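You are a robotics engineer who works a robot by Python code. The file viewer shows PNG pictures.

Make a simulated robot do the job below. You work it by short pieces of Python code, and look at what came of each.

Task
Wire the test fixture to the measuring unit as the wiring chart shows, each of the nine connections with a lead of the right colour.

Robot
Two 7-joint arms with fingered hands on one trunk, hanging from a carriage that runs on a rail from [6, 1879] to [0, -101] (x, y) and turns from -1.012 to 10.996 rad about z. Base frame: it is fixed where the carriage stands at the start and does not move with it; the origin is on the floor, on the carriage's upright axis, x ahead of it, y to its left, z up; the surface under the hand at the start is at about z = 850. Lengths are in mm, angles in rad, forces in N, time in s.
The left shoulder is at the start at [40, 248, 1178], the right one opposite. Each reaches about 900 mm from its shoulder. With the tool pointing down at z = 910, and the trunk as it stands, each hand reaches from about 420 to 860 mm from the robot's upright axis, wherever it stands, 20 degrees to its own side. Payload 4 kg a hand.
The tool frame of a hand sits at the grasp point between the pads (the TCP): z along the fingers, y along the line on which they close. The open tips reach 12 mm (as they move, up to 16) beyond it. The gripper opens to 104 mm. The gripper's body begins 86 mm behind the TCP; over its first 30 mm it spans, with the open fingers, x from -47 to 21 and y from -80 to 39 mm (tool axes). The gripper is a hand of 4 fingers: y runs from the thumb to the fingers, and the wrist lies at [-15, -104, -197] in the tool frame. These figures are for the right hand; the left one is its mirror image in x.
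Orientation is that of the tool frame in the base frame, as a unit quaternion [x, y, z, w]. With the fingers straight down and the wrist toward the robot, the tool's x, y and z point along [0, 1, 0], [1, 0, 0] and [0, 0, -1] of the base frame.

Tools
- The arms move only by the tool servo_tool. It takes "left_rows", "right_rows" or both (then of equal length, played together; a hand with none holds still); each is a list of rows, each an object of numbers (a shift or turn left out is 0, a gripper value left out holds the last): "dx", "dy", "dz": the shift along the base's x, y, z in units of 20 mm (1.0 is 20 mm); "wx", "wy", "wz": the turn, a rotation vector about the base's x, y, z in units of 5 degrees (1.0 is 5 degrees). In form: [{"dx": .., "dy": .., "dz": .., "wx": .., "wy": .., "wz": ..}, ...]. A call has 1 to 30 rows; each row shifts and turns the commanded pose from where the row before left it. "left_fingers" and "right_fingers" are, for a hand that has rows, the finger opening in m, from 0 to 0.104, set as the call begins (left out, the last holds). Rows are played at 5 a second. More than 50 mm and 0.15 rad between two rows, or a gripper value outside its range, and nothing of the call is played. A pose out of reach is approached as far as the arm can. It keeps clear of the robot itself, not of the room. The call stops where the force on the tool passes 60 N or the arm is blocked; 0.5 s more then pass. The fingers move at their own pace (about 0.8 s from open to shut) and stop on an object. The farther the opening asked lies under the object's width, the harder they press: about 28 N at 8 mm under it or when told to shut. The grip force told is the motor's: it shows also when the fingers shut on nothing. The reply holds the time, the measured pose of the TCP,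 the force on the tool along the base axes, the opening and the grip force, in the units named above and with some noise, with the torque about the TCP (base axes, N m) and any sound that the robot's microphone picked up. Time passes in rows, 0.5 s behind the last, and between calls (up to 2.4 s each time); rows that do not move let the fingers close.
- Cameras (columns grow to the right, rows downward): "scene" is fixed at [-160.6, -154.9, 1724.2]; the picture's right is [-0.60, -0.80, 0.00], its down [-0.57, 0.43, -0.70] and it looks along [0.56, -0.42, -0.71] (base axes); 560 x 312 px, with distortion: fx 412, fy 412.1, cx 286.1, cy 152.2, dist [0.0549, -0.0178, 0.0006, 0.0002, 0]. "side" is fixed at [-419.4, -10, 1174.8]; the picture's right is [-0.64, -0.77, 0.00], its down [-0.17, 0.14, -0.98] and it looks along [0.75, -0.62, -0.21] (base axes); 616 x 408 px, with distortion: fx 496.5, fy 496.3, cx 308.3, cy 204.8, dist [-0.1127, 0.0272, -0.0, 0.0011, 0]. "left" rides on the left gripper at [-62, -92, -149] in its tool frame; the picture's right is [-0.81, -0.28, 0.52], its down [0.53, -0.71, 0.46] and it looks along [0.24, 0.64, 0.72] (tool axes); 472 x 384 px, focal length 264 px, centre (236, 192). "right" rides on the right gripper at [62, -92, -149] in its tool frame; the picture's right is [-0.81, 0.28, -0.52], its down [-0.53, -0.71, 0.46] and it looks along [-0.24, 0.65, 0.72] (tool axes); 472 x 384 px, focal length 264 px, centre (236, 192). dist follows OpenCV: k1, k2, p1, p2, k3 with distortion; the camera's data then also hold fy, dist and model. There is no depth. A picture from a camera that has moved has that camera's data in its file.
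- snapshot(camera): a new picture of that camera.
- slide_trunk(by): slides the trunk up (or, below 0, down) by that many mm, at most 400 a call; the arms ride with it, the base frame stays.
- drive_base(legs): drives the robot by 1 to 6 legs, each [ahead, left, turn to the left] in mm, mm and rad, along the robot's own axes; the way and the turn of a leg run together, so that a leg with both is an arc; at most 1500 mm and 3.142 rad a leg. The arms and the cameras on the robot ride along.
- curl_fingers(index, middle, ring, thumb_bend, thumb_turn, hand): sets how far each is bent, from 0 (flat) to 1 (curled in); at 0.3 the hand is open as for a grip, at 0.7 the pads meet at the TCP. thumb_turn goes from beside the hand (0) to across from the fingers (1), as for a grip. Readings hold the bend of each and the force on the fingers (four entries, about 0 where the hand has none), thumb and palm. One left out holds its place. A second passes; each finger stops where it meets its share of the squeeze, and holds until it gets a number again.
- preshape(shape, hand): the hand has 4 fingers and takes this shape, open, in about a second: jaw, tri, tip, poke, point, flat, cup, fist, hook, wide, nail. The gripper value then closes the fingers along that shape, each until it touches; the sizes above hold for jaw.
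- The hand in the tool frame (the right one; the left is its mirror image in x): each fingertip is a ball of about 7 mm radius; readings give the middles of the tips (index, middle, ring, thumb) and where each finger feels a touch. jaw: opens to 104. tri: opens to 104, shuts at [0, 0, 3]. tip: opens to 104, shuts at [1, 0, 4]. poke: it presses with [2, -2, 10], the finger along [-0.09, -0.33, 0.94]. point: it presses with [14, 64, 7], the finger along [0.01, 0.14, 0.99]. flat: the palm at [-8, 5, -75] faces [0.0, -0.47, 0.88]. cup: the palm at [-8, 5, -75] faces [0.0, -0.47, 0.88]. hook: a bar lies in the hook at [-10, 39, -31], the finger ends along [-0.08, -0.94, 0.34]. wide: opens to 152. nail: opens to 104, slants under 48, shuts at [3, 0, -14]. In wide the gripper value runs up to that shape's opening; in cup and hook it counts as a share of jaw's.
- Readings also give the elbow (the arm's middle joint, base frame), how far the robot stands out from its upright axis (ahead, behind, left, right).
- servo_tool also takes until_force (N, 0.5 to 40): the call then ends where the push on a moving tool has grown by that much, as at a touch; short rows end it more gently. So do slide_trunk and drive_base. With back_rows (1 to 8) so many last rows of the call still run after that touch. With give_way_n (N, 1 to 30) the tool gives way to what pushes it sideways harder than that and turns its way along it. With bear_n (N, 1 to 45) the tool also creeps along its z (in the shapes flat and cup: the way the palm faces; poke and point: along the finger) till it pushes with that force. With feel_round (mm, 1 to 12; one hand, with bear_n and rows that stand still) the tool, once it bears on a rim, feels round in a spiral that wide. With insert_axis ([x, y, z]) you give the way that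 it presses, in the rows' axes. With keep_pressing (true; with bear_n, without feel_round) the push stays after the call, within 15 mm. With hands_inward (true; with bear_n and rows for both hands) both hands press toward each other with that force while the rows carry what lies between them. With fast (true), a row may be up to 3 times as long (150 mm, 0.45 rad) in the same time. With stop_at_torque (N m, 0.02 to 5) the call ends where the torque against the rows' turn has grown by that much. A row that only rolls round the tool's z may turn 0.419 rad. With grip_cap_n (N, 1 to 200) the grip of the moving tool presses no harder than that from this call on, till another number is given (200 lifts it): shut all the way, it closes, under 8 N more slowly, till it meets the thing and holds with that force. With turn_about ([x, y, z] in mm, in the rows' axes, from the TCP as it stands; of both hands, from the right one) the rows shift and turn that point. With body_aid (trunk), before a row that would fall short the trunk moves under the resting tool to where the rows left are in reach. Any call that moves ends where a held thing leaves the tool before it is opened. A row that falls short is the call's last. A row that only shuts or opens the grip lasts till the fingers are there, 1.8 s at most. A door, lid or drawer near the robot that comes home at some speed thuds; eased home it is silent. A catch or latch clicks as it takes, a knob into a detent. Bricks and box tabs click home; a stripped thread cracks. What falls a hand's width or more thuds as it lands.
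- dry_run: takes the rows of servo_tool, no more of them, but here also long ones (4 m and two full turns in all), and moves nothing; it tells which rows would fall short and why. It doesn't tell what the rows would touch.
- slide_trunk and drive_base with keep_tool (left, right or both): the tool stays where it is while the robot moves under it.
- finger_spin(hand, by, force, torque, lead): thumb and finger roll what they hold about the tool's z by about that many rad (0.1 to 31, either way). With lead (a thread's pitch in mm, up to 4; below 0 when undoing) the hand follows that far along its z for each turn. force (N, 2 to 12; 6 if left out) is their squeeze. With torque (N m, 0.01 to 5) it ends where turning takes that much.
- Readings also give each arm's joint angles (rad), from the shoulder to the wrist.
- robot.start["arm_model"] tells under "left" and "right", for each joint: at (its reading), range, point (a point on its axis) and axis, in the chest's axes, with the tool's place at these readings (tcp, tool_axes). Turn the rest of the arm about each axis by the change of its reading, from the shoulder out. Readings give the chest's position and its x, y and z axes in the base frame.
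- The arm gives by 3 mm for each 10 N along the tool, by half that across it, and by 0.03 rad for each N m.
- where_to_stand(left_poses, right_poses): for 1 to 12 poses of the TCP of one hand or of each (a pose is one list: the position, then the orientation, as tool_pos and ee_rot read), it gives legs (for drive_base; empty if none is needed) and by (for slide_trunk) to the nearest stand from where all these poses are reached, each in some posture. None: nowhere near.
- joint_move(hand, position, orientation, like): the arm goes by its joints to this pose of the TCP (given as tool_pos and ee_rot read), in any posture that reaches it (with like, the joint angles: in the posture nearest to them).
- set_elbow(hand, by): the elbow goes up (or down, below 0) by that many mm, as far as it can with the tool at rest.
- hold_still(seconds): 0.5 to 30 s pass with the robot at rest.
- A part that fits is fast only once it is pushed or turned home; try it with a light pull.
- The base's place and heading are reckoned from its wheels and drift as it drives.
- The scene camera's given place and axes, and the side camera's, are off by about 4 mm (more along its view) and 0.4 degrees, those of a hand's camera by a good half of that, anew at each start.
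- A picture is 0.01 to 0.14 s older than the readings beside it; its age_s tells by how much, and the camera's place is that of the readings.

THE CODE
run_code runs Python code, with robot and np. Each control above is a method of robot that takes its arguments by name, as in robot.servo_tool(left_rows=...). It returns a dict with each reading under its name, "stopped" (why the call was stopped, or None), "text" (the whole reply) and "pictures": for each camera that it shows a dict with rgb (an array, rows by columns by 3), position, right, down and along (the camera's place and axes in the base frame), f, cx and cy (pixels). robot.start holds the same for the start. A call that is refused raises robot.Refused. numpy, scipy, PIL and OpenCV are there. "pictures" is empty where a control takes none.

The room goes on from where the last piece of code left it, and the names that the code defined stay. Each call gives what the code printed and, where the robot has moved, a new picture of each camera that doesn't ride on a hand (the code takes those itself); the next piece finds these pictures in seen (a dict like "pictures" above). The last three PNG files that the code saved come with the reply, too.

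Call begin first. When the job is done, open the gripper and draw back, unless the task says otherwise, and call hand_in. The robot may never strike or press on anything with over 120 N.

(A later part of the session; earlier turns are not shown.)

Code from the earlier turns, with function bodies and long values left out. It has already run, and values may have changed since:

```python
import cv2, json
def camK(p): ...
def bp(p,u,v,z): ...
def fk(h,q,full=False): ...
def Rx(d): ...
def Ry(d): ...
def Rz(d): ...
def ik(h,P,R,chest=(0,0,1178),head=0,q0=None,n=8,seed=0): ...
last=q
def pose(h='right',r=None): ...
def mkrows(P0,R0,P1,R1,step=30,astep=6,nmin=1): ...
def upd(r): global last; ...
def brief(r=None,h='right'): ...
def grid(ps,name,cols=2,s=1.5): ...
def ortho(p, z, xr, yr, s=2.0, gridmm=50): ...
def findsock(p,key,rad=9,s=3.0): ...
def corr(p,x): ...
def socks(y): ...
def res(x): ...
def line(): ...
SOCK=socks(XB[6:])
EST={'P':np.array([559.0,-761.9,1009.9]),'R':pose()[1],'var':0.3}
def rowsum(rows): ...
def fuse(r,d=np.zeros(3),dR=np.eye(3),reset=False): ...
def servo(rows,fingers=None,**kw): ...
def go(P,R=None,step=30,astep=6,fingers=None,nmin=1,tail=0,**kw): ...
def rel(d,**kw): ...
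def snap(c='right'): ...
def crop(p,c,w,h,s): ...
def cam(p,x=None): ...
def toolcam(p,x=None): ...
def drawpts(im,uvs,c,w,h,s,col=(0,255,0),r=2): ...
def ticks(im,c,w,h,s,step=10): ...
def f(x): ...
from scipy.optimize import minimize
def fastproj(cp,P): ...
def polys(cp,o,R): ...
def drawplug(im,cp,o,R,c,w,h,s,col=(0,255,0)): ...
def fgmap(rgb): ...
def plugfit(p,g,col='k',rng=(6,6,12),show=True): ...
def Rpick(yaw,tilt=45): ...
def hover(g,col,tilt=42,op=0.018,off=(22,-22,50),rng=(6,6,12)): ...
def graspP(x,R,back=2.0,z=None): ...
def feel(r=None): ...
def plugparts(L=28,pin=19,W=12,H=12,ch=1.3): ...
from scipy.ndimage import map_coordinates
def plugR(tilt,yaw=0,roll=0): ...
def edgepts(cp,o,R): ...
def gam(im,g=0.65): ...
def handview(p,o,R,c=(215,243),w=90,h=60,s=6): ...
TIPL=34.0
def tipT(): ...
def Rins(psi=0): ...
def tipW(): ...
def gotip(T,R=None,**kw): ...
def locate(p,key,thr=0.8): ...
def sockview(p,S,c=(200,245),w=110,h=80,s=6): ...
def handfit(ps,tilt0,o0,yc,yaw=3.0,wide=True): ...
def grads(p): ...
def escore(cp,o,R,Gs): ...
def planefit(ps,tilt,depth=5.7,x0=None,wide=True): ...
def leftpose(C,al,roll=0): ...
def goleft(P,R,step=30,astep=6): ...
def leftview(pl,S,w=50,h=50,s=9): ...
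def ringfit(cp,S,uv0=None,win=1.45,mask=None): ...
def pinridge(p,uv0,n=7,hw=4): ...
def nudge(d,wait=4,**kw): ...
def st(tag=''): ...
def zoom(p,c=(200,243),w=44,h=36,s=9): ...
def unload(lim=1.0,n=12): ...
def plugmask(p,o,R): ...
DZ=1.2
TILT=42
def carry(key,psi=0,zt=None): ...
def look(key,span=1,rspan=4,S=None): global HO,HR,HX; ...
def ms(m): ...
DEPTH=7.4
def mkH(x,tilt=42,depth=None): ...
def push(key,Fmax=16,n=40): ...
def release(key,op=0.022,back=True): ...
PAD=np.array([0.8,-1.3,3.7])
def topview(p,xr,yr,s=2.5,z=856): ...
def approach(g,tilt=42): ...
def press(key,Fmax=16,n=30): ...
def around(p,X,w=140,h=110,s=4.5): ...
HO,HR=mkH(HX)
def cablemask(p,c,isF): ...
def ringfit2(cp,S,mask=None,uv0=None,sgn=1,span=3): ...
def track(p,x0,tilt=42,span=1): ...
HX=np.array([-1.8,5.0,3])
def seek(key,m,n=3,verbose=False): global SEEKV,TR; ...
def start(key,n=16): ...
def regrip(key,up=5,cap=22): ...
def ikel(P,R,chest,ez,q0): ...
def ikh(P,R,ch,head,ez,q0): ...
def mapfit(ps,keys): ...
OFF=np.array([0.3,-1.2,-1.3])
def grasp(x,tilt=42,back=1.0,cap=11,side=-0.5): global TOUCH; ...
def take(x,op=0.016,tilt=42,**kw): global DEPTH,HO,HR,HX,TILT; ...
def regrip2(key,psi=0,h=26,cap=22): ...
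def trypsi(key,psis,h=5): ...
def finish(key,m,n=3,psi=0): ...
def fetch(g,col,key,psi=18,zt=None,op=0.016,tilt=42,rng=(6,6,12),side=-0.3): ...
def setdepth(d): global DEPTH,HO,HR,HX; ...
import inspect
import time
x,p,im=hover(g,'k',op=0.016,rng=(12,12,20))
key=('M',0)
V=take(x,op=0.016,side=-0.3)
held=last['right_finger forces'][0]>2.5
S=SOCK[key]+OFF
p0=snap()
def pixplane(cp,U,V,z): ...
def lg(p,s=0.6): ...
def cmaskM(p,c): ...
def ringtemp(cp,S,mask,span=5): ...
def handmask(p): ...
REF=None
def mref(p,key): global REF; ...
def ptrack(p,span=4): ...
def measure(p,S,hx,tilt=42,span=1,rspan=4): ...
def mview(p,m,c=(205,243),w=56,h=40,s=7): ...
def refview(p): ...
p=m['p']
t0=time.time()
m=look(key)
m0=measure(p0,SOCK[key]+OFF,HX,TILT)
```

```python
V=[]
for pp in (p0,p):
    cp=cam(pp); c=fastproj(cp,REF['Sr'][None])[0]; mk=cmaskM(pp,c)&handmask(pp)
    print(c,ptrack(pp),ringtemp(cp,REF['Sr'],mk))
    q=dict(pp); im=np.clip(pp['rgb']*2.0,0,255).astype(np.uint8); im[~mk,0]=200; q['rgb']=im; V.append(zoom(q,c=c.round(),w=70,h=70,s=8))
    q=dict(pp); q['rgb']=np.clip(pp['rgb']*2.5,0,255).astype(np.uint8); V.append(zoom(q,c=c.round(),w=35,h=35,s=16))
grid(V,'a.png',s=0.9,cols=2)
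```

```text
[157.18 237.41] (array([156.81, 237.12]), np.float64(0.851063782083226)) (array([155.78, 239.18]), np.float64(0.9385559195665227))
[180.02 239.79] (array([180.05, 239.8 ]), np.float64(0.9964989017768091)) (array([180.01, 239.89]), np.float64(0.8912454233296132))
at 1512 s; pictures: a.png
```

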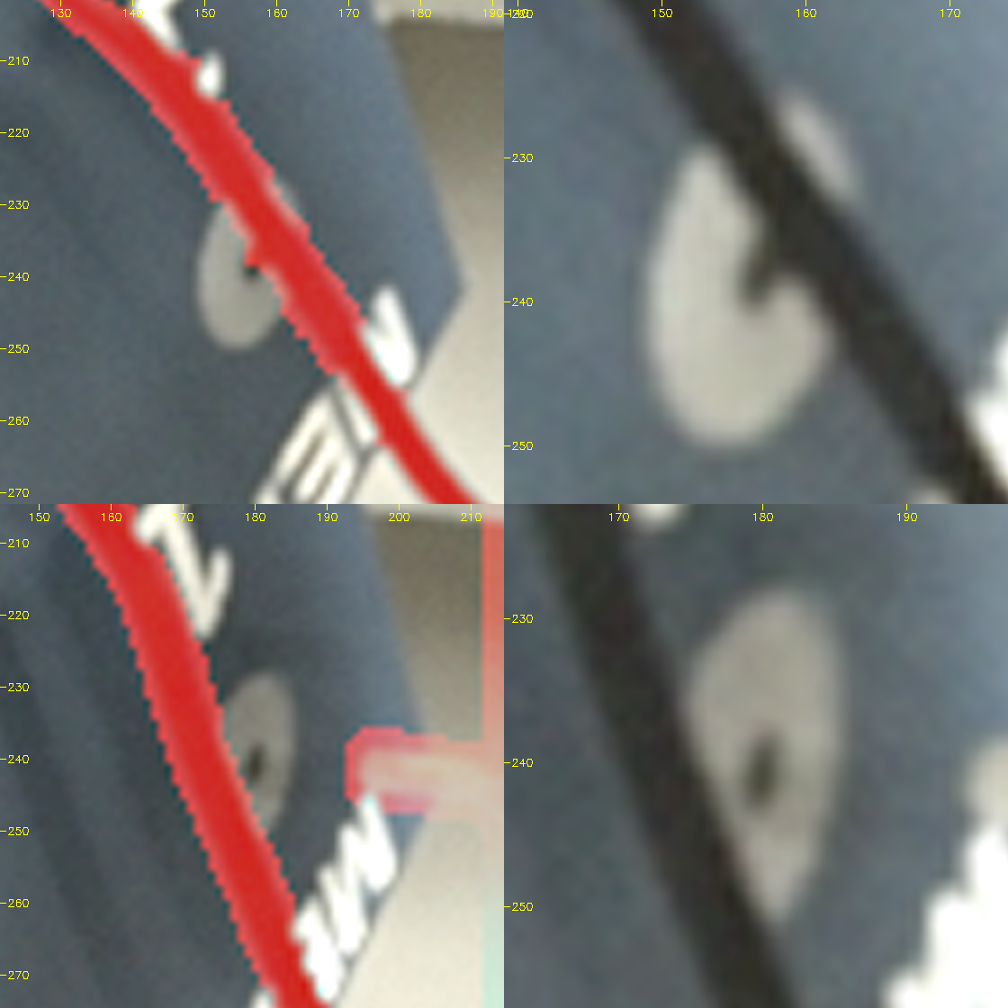

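```python
src=inspect.getsource(ringtemp).replace("def ringtemp(cp,S,mask,span=5):","def ringtemp(cp,S,mask,span=5,RR=9.0):").replace("(r<8.2)*1.0-1.3*(r<2.1)","(r<RR)*1.0-1.3*(r<2.0)").replace("0.9*ss","0.8*ss").replace("<12.5","<13")
exec(src); RINGSRC=src
for RR in (8.4,8.7,9.0,9.3,9.6):
    out=[]
    for pp in (p0,p):
        cp=cam(pp); c=fastproj(cp,REF['Sr'][None])[0]; mk=cmaskM(pp,c)&handmask(pp); out.append(ringtemp(cp,REF['Sr'],mk,RR=RR))
    print(RR,out)
```

```text
8.4 [(array([155.89, 238.88]), np.float64(0.9429934522670649)), (array([179.99, 239.89]), np.float64(0.9165225259595556))]
8.7 [(array([156.02, 238.58]), np.float64(0.9579099540326523)), (array([179.94, 240.03]), np.float64(0.9397431174568369))]
9.0 [(array([156.15, 238.27]), np.float64(0.9693074830333456)), (array([179.88, 240.22]), np.float64(0.9540380767217542))]
9.3 [(array([156.34, 238.  ]), np.float64(0.981486189677477)), (array([179.83, 240.41]), np.float64(0.9668860864887554))]
9.6 [(array([156.45, 237.81]), np.float64(0.9845728805308182)), (array([179.77, 240.64]), np.float64(0.9698508629299757))]
at 1512 s; pictures: none, as the robot has not moved
```

```python
exec(RINGSRC.replace("RR=9.0","RR=9.6"))
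mref(snap(),key); m=look(key); print(ms(m))
CAL=1.8
ok=seek(key,m,n=2); grid(SEEKV,'a.png',s=1,cols=3); print(ok)
```

```text
ref 623 ncc 0.97 [ 0.4 -1.7  0. ] 2760
perp 1.14 along -1.1 h 14.6 cal 31.2 q 0.47 e 0.99 F [0.2, -0.1, -0.2] hx [-2.5, 0.1, 0.6]
IN after 1 pecks []
-0.3/9/0.2 -0.4/9/0.1 -0.3/9/-0.2 0.3/7/0.2 0.3/7/-0.5 0.1/4/-0.1 0.1/2/-0.1 0.2/2/-0.1 -0.1/0/-0.0 -0.2/0/0.1 0.2/-3/-0.1 0.2/-6/0.0
True
at 1525 s; pictures: scene, side, a.png
```

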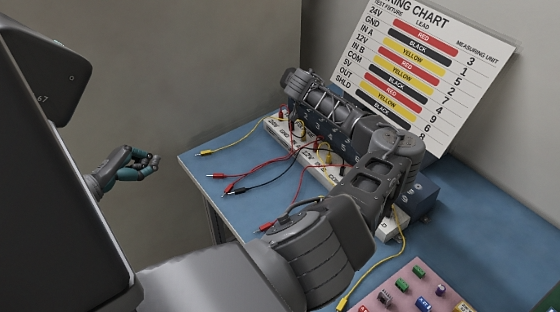

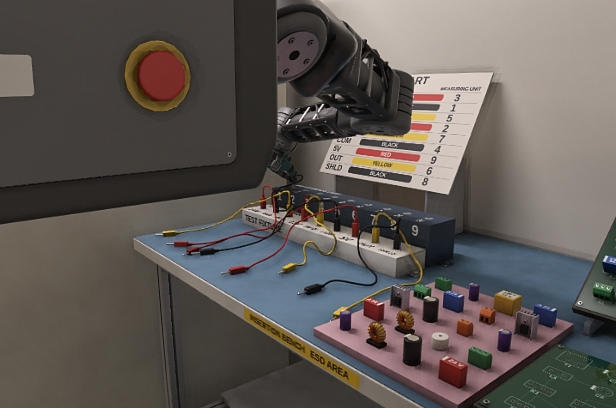

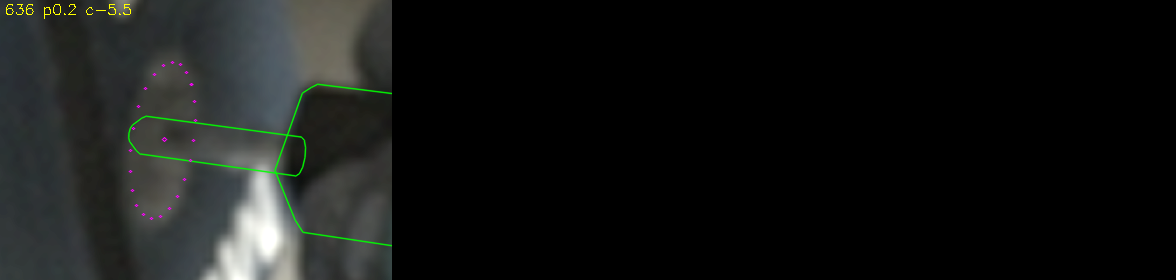

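```python
def bright(im): return gam(np.clip(im*(230/max(60,np.percentile(im[30:],99))),0,255),0.8)
def seat(key):
    V=[]; ok=start(key)
    if ok:
        up=float(np.clip(SOCK[key][2]+27-last['right_tool_pos'][2],2,9))
        V+=[regrip(key,up=up),press(key)]
    else: V.append(zoom(snap(),c=(215,243),w=60,h=50,s=7))
    return ok,[bright(v) for v in V]
ok,V=seat(key); grid(V,'a.png',s=1,cols=2)
```

```text
pinch skewed None
at 1535 s; pictures: scene, side, a.png
```

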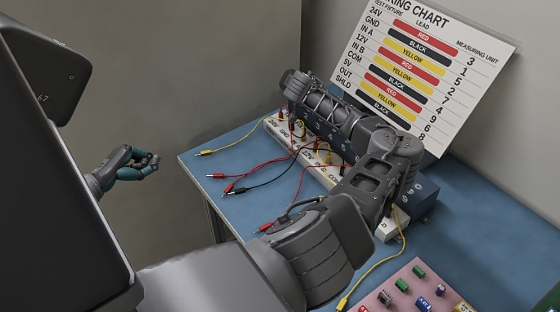

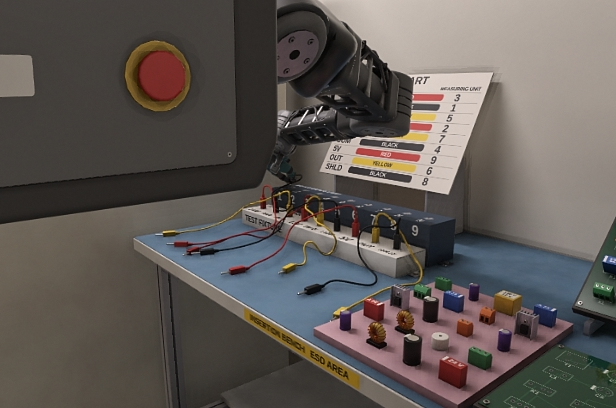

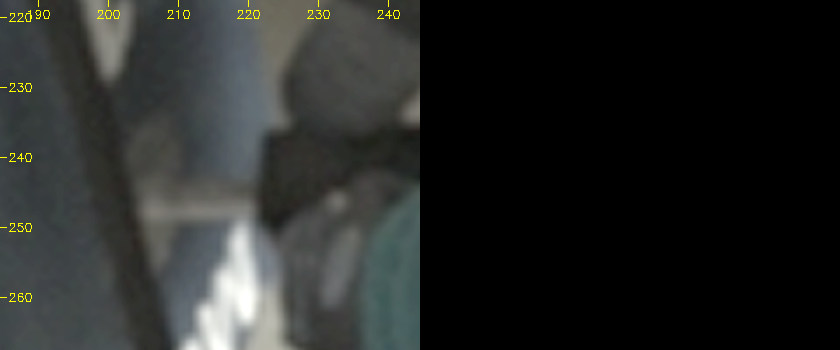

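```python
st(); feel(); brief()
p=snap(); pl=snap('left')
grid([bright(zoom(p,c=(215,243),w=70,h=56,s=9)),bright(around(pl,SOCK[key]+[0,0,20],50,40,12))],'a.png',s=1,cols=2)
print(SOCK[key]+OFF, ptrack(p))
```

```text
F [0.49, 1.88, 8.66] gf 15.8 [2.9, 8.8, 4.9] [-4.5, -9.9, 3.0] [619.5, -803.9, 958.3]
  ff [15.3, 0.1, 0.1, 0.0, 16.1, 0.1] tips [2.9, 8.8, 4.9] [-4.5, -9.9, 3.0] touch [[2.0, 6.4, 5.4], None, None, [-1.5, -5.4, 3.8]] tq [-0.01, -0.1, 0.01] bend [0.67, 1.0, 1.0, 0.68, 1.0] {}
right P [ 619.5 -803.9  958.3] z-axis [ 0.15 -0.73 -0.66] F [0.49, 1.88, 8.66] op 3.1 gf 15.8 elb [144.0, -633.9, 1161.1] q [ 0.69  1.21 -0.8   1.23  0.5  -0.61 -0.04] stop None
[ 615.55 -811.15  933.37] (array([205.82, 246.5 ]), np.float64(0.8346695992313303))
at 1535 s; pictures: a.png
```

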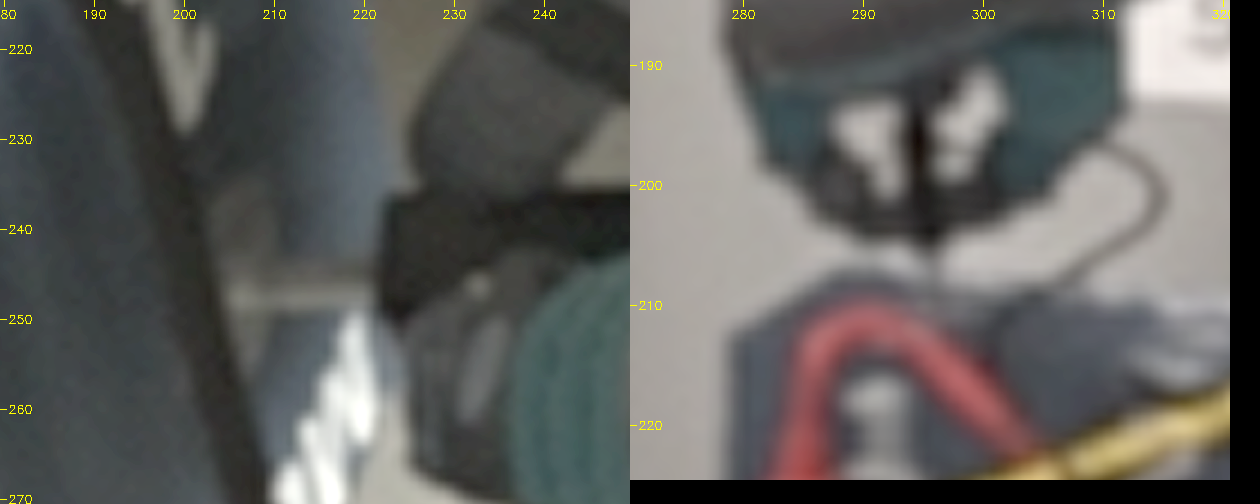

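```python
def axview(p,key,c=(218,243),w=70,h=56,s=8):
    cp=cam(p); S=SOCK[key]+OFF
    uv,e=ptrack(p,span=5) if key[0]=='M' else ringfit2(cp,S,handmask(p),span=4)
    Sr=bp(cp,*uv,S[2]); im=bright(crop(p,c,w,h,s))
    drawpts(im,fastproj(cp,Sr+np.outer(np.arange(0,46,2.5),[0,0,1])),c,w,h,s,(255,0,255),2)
    t=np.linspace(0,2*np.pi,24); drawpts(im,fastproj(cp,Sr+9*np.stack([np.cos(t),np.sin(t),0*t],1)),c,w,h,s,(255,0,255),1)
    return im
V=[axview(p,key)]
unload(3.0); V.append(axview(snap(),key))
nudge((-1.5,-1.2,0),wait=4); st(); V.append(axview(snap(),key))
nudge((-1.2,-1.0,0),wait=4); st(); V.append(axview(snap(),key))
grid(V,'a.png',s=0.9,cols=2)
```

```text
unloaded F [1.17, 0.05, 1.68] gf 14.8 [2.9, 8.8, 4.9] [-2.8, -11.0, 3.3] [617.6, -804.0, 961.3]
 F [2.6, 0.89, 2.13] gf 14.6 [2.8, 10.1, 5.5] [-1.6, -11.1, 3.4] [617.4, -805.5, 959.6]
 F [3.41, 1.07, 2.28] gf 15.0 [2.8, 10.1, 5.5] [-1.6, -11.1, 3.4] [615.9, -805.2, 960.9]
at 1539 s; pictures: scene, side, a.png
```

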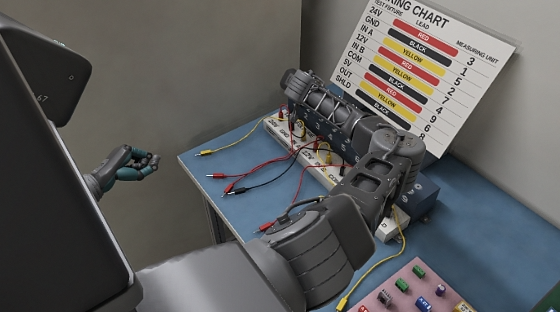

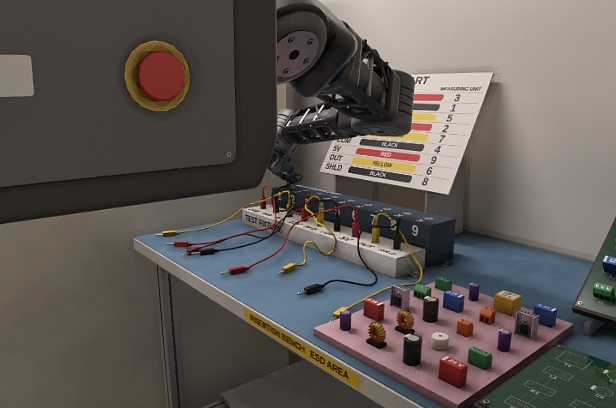

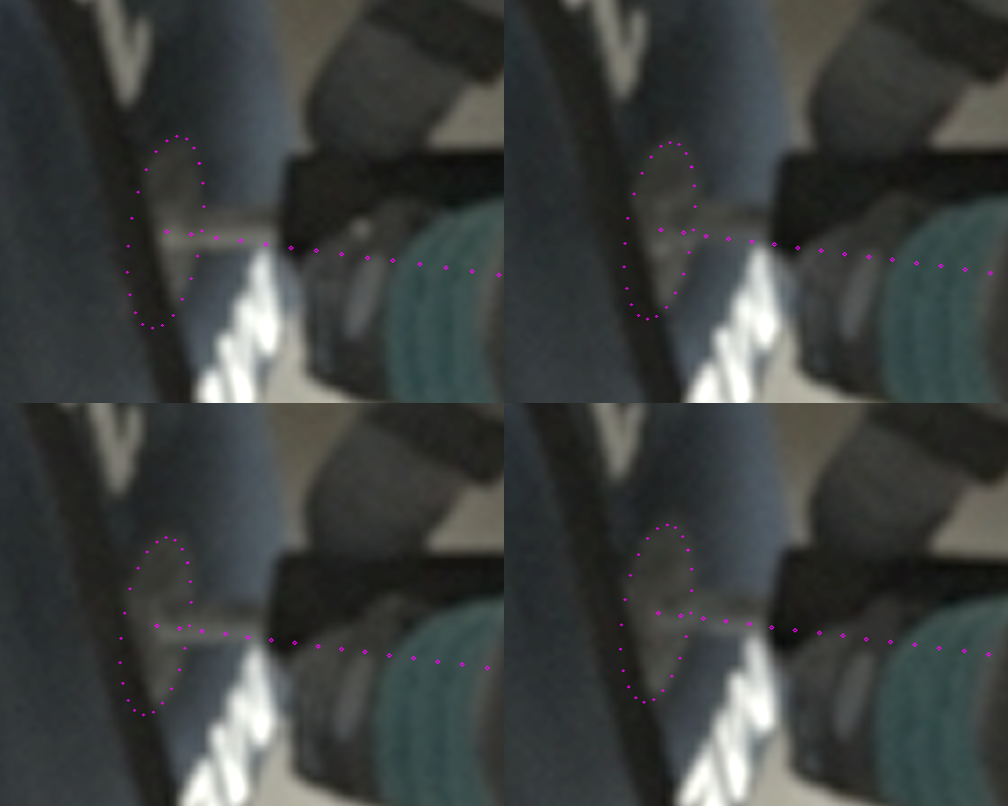

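```python
servo([{}]*5,grip_cap_n=9); st('soft'); V=[axview(snap(),key)]
for i in range(7):
    nudge((0,0,-0.8),wait=3); st()
    tp=last['right_fingertips']
    if last['right_mean force'][2]>6.5 or abs(tp[0][0]-tp[3][0])>6.5: break
V.append(axview(snap(),key)); grid(V,'a.png',s=0.9,cols=2)
```

```text
soft F [1.46, 1.35, 0.89] gf 3.9 [1.2, 10.6, 6.1] [-2.1, -11.7, 3.1] [614.0, -805.7, 959.3]
 F [0.02, 0.78, 0.82] gf 4.0 [1.2, 10.6, 6.1] [-2.1, -11.7, 3.1] [614.2, -805.6, 959.0]
 F [-0.35, 0.72, 1.62] gf 3.9 [1.2, 10.6, 6.1] [-2.1, -11.7, 3.1] [614.2, -805.5, 958.9]
 F [-0.01, 1.01, 2.99] gf 8.5 [1.7, 9.9, 5.1] [-2.1, -11.4, 2.5] [615.2, -806.1, 958.1]
 F [0.14, 1.12, 3.32] gf 9.0 [1.7, 9.9, 5.1] [-2.1, -11.4, 2.5] [615.4, -806.4, 957.9]
 F [0.93, 1.06, 3.31] gf 9.6 [1.7, 9.9, 5.1] [-2.1, -11.4, 2.5] [615.8, -805.8, 957.4]
 F [0.84, 1.63, 3.18] gf 8.9 [1.7, 9.9, 5.1] [-2.1, -11.4, 2.5] [616.1, -805.9, 957.0]
 F [1.19, 1.53, 3.4] gf 9.2 [1.7, 9.9, 5.1] [-2.1, -11.4, 2.5] [614.7, -806.3, 954.2]
at 1548 s; pictures: scene, side, a.png
```

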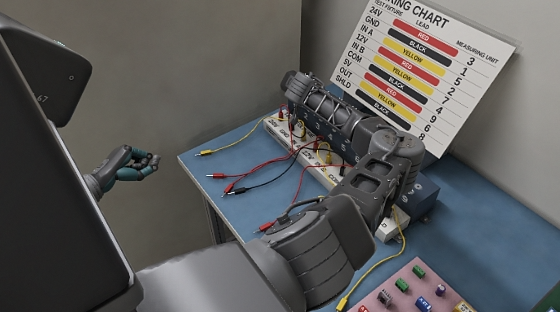

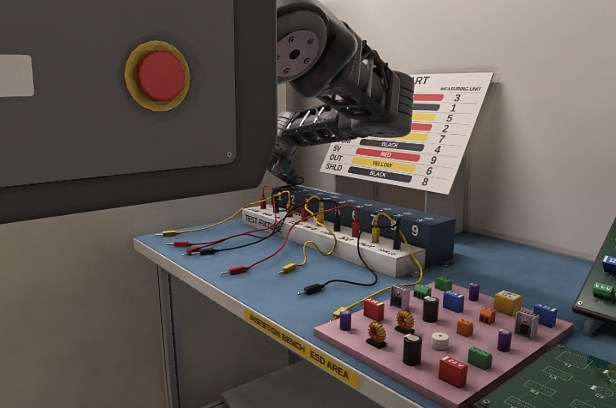

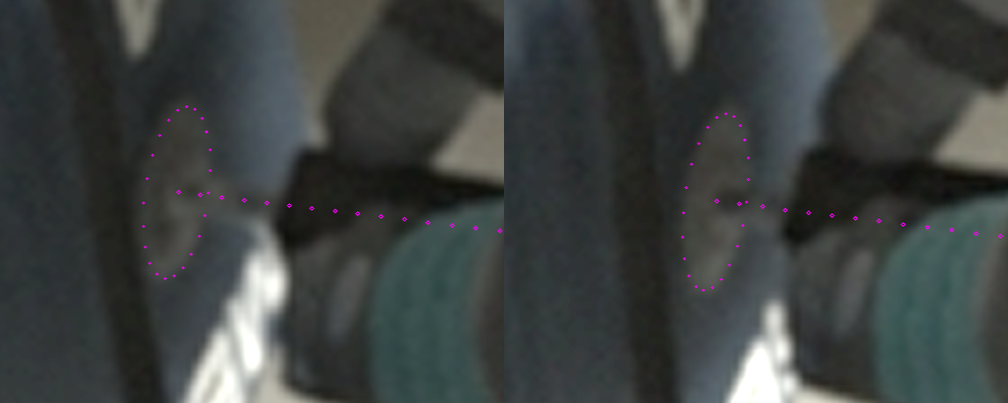

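```python
for i in range(3):
    nudge((0,0,-0.8),wait=3); st()
    if last['right_mean force'][2]>6: break
def regrip2(key,psi=0,h=26,cap=22,dy=0):
    if last['right_finger_force']>1: unload(2.0)
    servo([{}]*5,fingers=0.019); S=SOCK[key]+OFF; R=Rpick(psi,TILT-90)
    S0=REF['Sr'] if key[0]=='M' and REF['key']==key else S
    go(S0+[0,dy,h-2.5]-R@PAD,R,step=3,astep=3,tail=3); p=snap(); cp=cam(p)
    m=np.ones(p['rgb'].shape[:2],bool); c=fastproj(cp,S[None])[0]; m[:,int(c[0])+3:]=False
    uv,e=ptrack(p) if key[0]=='M' else ringfit2(cp,S,m,sgn=1,span=3)
    Sr=bp(cp,*uv,S[2]); a=Sr-cp['position']; a[2]=0; a/=np.linalg.norm(a); n=np.array([-a[1],a[0],0])
    d=float((Sr-S0)@n); print('ring perp',round(d,1),round(e,2)); im=zoom(p,c=(215,243),w=60,h=50,s=7)
    if 0.5<abs(d)<3.5 and e>(0.6 if key[0]=='M' else 0.06): nudge(d*n)
    servo([{}]*7,fingers=0.0,grip_cap_n=cap); st('regrip')
    for i in range(4):
        F=np.array(last['right_mean force'])
        if np.abs(F[:2]).max()<1.0: break
        nudge(np.r_[np.clip(F[:2]*0.4,-1,1),0],wait=3)
    return im
V=[regrip2(key,psi=10,h=31),press(key)]; grid([bright(v) for v in V],'a.png',s=1,cols=2)
```

```text
F [0.52, 1.17, 3.43] gf 8.6 [1.7, 9.9, 5.1] [-2.1, -11.4, 2.5] [615.0, -806.3, 953.7]
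 F [-0.45, 1.84, 4.34] gf 9.0 [1.7, 9.9, 5.1] [-2.1, -11.4, 2.5] [616.4, -806.9, 954.1]
 F [-0.74, 2.07, 4.55] gf 9.5 [1.7, 9.9, 5.1] [-2.1, -11.4, 2.5] [616.4, -806.9, 954.0]
unloaded F [0.99, 2.32, 1.96] gf 9.1 [1.7, 9.9, 5.1] [-2.1, -11.4, 2.5] [615.9, -807.1, 954.5]
ring perp 1.4 0.86
regrip F [-1.47, 0.63, -0.03] gf 22.1 [1.7, 11.5, 3.5] [0.8, -9.4, 2.6] [616.7, -809.3, 962.8]
pinch skewed None
press 0:0.9 2:2.5 2:3.5 2:6.1 3:7.7 3:8.9 3:9.8 4:9.5 5:10.5 5:12.4 6:12.7 7:13.4 7:13.3 8:14.9
end F [-2.6, 1.95, 14.88] gf 22.1 [1.7, 11.5, 3.5] [-4.7, -7.9, 2.5] [615.1, -808.7, 956.2]
at 1574 s; pictures: scene, side, a.png
```

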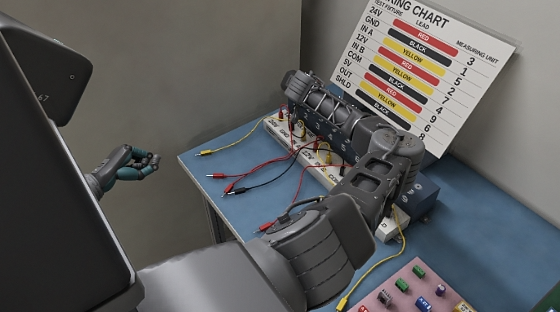

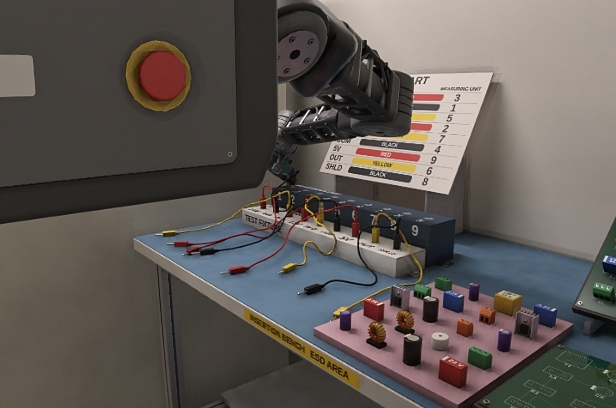

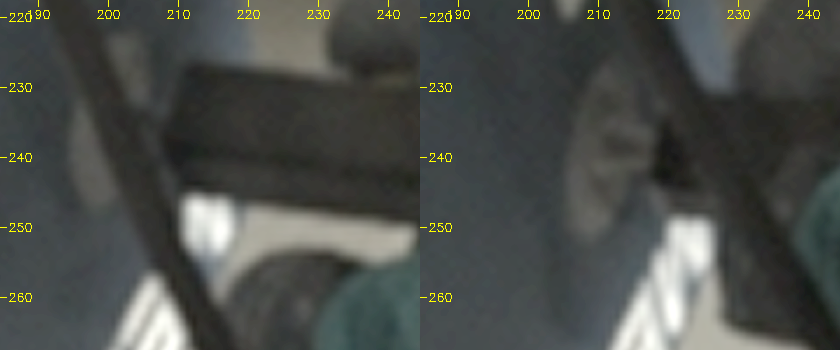

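```python
def regrip3(key,psi=10,h=26,cap=24,tilt=-28,dy=-1.0,fix=True):
    if last['right_finger_force']>1: unload(2.0)
    servo([{}]*5,fingers=0.019); S=SOCK[key]+OFF; R=Rpick(psi,tilt)
    S0=REF['Sr'] if key[0]=='M' and REF['key']==key else S
    go(S0+Rz(psi)@np.array([0,dy,h])-R@PAD,R,step=3,astep=3,tail=3); p=snap(); im=axview(p,key,c=(225,243),w=80,h=60,s=6)
    servo([{}]*7,fingers=0.0,grip_cap_n=cap); st('regrip')
    for i in range(5):
        F=np.array(last['right_mean force'])
        if np.abs(F[:2]).max()<1.0: break
        nudge(np.r_[np.clip(F[:2]*0.4,-1,1),0],wait=3)
    feel(); return im
V=[regrip3(key,psi=10,h=28),bright(press(key))]; grid(V,'a.png',s=1,cols=2); grid([snap(),snap('left')],'b.png',s=1.5)
```

```text
unloaded F [2.24, -0.19, 1.03] gf 22.1 [1.4, 13.5, 4.0] [-2.9, -8.0, 2.7] [612.9, -808.1, 957.8]
regrip F [-0.11, 0.15, 0.01] gf 23.7 [1.2, 11.2, 3.6] [0.7, -8.8, 2.3] [615.4, -811.2, 965.7]
  ff [23.1, 0.1, 0.0, 0.1, 22.7, 0.0] tips [1.2, 11.2, 3.6] [0.7, -8.8, 2.3] touch [[0.8, 6.6, 3.8], None, None, [1.0, -4.4, 2.7]] tq [-0.02, -0.03, -0.02] bend [0.67, 0.99, 1.0, 0.68, 1.0] {}
press 1:2.2 1:3.8 1:5.3 1:6.8 1:8.4 3:8.4 3:8.9 3:9.6 4:10.4 5:12.2 7:9.1 7:11.2 8:11.9 8:13.2 8:14.8 8:16.8
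end F [-2.1, 1.8, 16.75] gf 23.9 [1.2, 11.2, 3.6] [0.0, -9.2, 2.4] [615.6, -811.0, 957.7]
at 1598 s; pictures: scene, side, a.png, b.png
```

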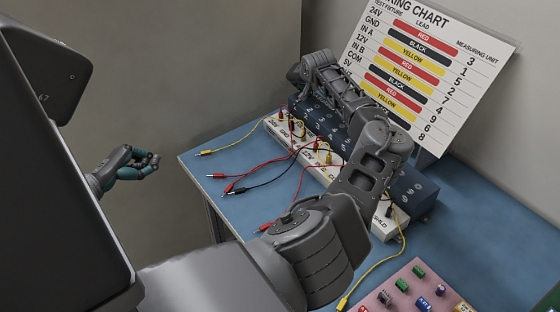

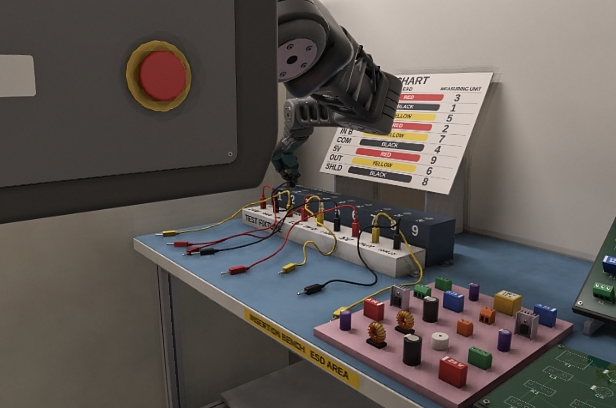

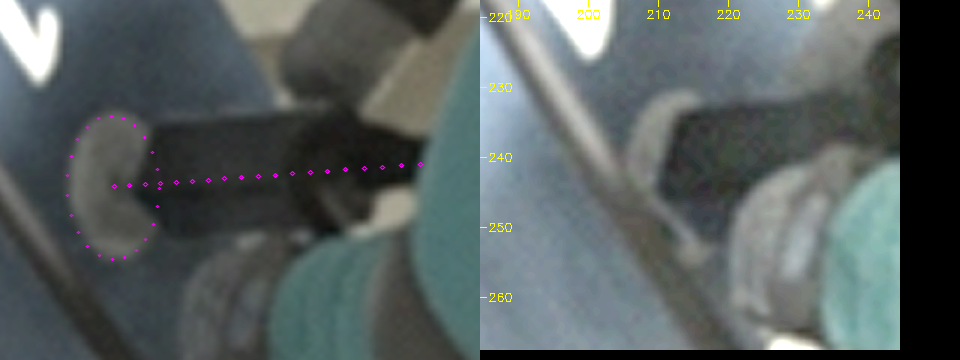

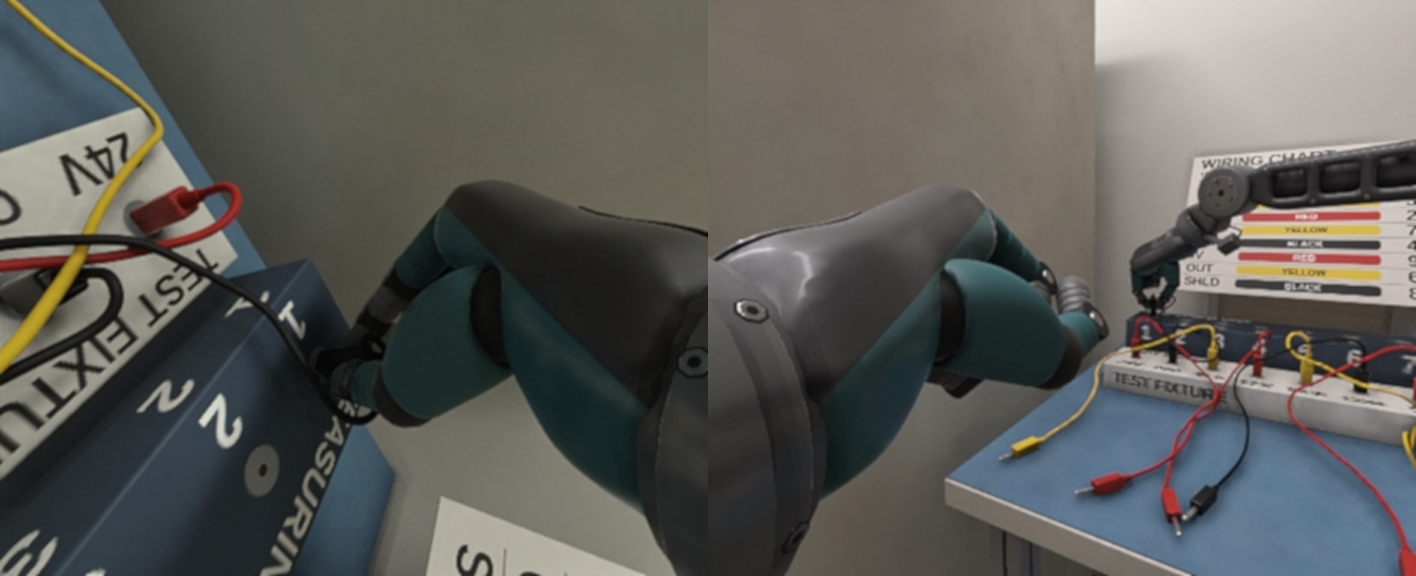

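```python
V=release(key)
p=snap(); grid([bright(V[0]),p,snap('left')],'a.png',s=1.2); brief()
```

```text
unloaded F [3.68, -1.92, 0.1] gf 24.1 [1.2, 11.2, 3.6] [0.0, -9.2, 2.4] [614.0, -810.3, 957.0]
back F None gf 0.1 [-0.1, 19.2, 3.7] [0.6, -18.8, 3.7] [604.9, -758.6, 1034.8]
right P [ 604.9 -758.6 1034.8] z-axis [ 0.08 -0.46 -0.88] F [-0.1, 0.5, -0.3] op 23.4 gf 0.1 elb [141.2, -644.9, 1192.3] q [ 0.85  1.27 -0.72  1.3   1.07 -0.92 -0.34] stop None
at 1612 s; pictures: scene, side, a.png
```

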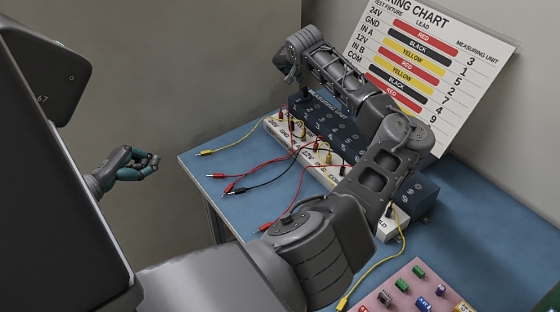

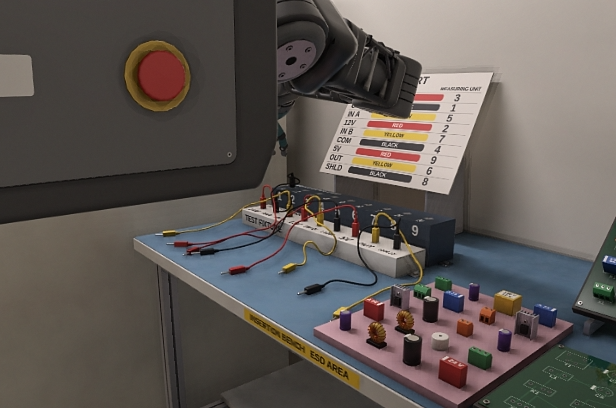

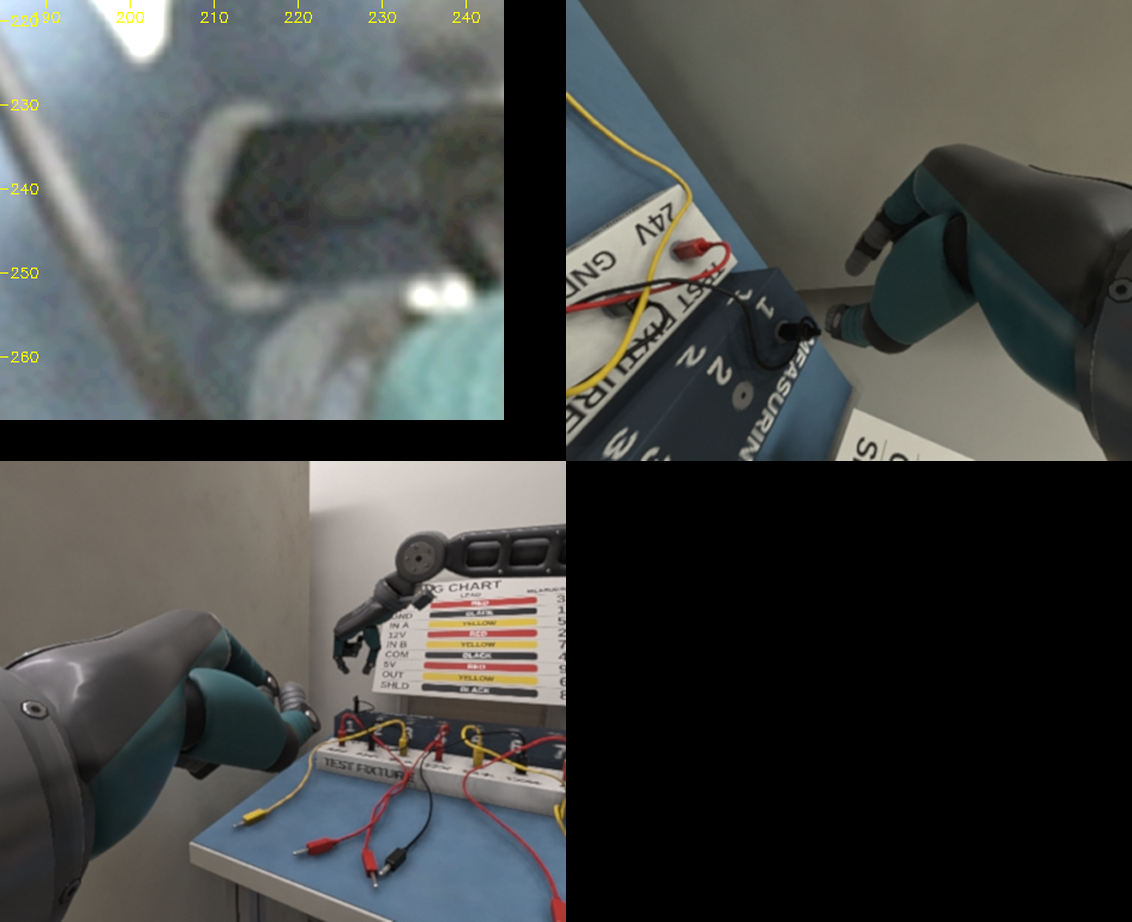

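```python
def toPick(g,tilt=42):
    P=EST['P']; 
    if P[1]<-640: go(((P[0]+g[0])/2,-630,1045),Rpick(g[2]/2,0),fingers=0.016)
    go((g[0]+10,min(g[1]-40,-500),990),Rpick(g[2],tilt-10),fingers=0.016)
def pickM(g,col,rng=(8,8,14),op=0.016,tilt=42,side=-0.3,back=1.0,move=True):
    if move: toPick(g,tilt)
    x,p,im=hover(g,col,tilt=tilt,op=op,rng=rng)
    V=[im]+take(x,op=op,tilt=tilt,side=side,back=back)
    return V,(last['right_finger forces'][0]>2.5 and abs(HX[2])<10 and DEPTH<7.6),x
def carryA(key,psi=10,yaw=0):
    S=SOCK[key]+OFF; P=EST['P'].copy()
    go((P[0],P[1]-15,950),Rpick(yaw/2,25),step=20,astep=5)
    go(((P[0]+S[0])/2,min(P[1]-50,-590),1010),Rpick(0,-5),step=18,astep=5)
    go((S[0],-700,1030),Rins(psi),step=18,astep=5,tail=2); feel()
def carryB(key,psi=10):
    global REF
    S=SOCK[key]+OFF; REF=None
    gotip(S+[0,30,50],Rins(psi),step=14); gotip(S+[0,0,35],Rins(psi),step=10); gotip(S+[0,0,14],Rins(psi),step=8,tail=4); brief(); feel()
    m=look(key,span=2); mref(m['p'],key); m=look(key); print(ms(m)); return m
key=('M',1); g=(562,-455,-40)
V,held,x=pickM(g,'r',rng=(10,10,16))
if held: carryA(key,yaw=x[2])
grid(V,'a.png',s=0.9,cols=3); grid([snap(),snap('left')],'b.png',s=1.7)
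```

```text
right P [ 563.2 -484.   906.8] z-axis [ 0.43  0.52 -0.74] F [0.01, -0.05, -0.06] op 16.6 gf 0.0 elb [87.2, -649.2, 1168.5] q [ 0.26  1.35 -0.7   1.88  0.39 -0.49  2.02] stop None
plug [ 561.25 -458.39  -38.9 ] 1017
touch [ 560.2 -462.   862.3] [1.3, 0.9, 0.8] [None, None, None, [-4.6, -16.8, 10.3]]
grip 8.2 11.2 [-0.06, 0.28, -0.12]
  ff [10.0, 0.0, 0.0, 0.0, 9.9, 0.0] tips [0.9, 10.2, 3.9] [0.7, -10.5, 3.6] touch [[0.4, 5.9, 2.6], None, None, [0.2, -5.6, 4.2]] tq [0.02, -0.03, -0.02] bend [0.67, 1.0, 1.0, 0.68, 1.0] {}
  planefit [-1.14  3.35  3.63] score 0.648 tip [23.83 -3.29 29.26]
DEPTH 5.8
  ff [10.5, 0.0, 0.1, 0.1, 10.5, 0.1] tips [0.9, 10.2, 3.9] [-0.1, -9.8, 2.9] touch [[0.6, 5.7, 3.4], None, None, [-1.2, -6.4, 3.5]] tq [-0.01, 0.01, -0.01] bend [0.67, 1.0, 1.0, 0.68, 1.0] {}
at 1637 s; pictures: scene, side, a.png, b.png
```

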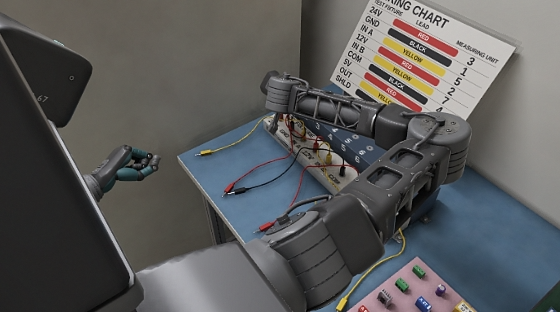

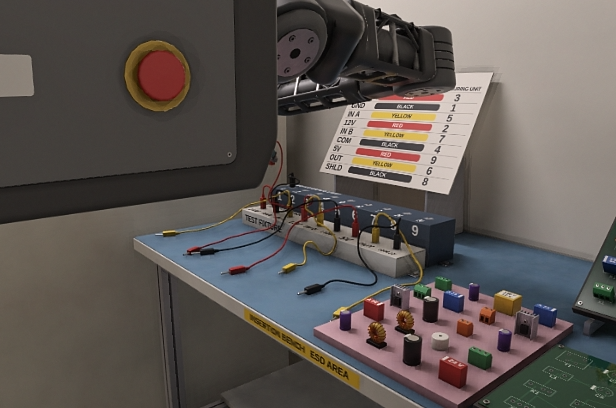

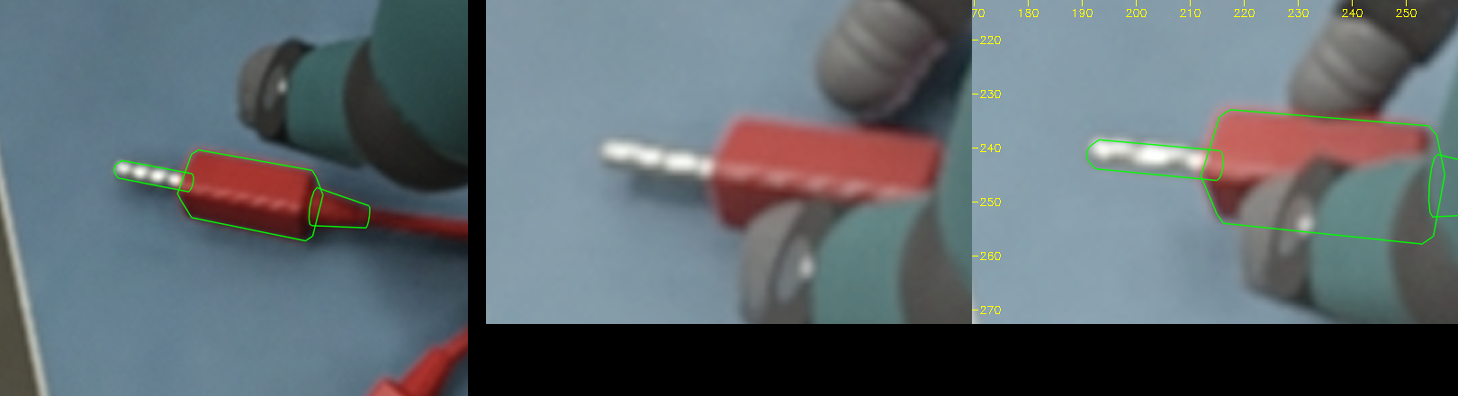

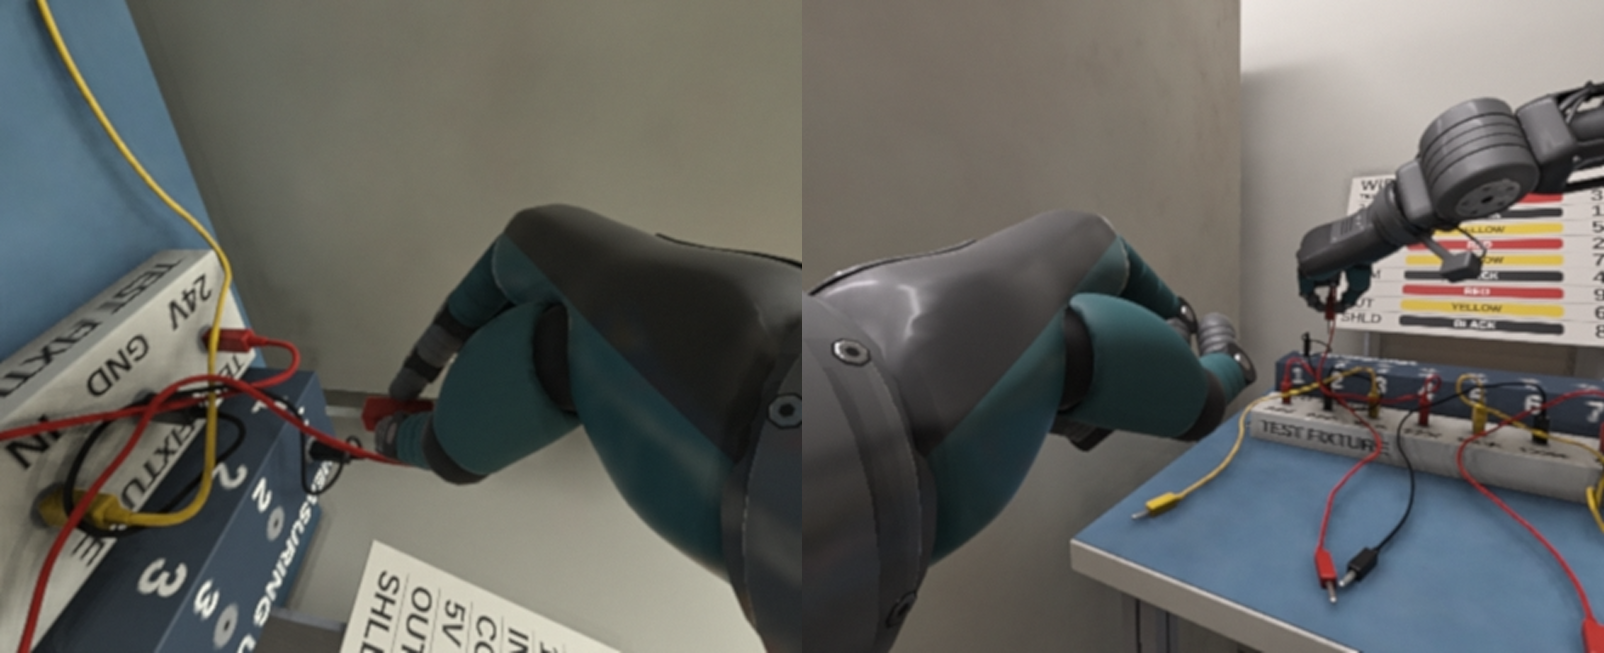

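```python
m=carryB(key,psi=10)
grid([refview(m['p']),mview(m['p'],m,c=(200,243),w=80,h=60,s=6)],'a.png',s=1,cols=3); grid([m['p'],snap('left')],'b.png',s=1.6)
```

```text
right P [ 559.5 -805.2  984.5] z-axis [ 0.17 -0.73 -0.67] F [0.17, 0.32, -0.15] op 7.9 gf 10.9 elb [88.0, -659.3, 1220.2] q [ 0.61  1.48 -0.88  1.5   0.48 -0.58  0.24] stop None
  ff [10.0, 0.0, 0.0, 0.1, 9.9, 0.1] tips [0.9, 10.2, 3.9] [0.1, -11.4, 3.0] touch [[0.9, 5.9, 2.8], None, None, [-0.2, -6.0, 3.2]] tq [-0.03, 0.0, -0.03] bend [0.67, 1.0, 1.0, 0.68, 1.0] {}
ref 660 ncc 0.97 [-0.4 -0.4  0. ] 3207
perp 2.48 along 1.1 h 15.0 cal 34.7 q 0.62 e 1.00 F [0.2, 0.3, -0.2] hx [-1.2, 3.5, -0.2]
at 1642 s; pictures: scene, side, a.png, b.png
```

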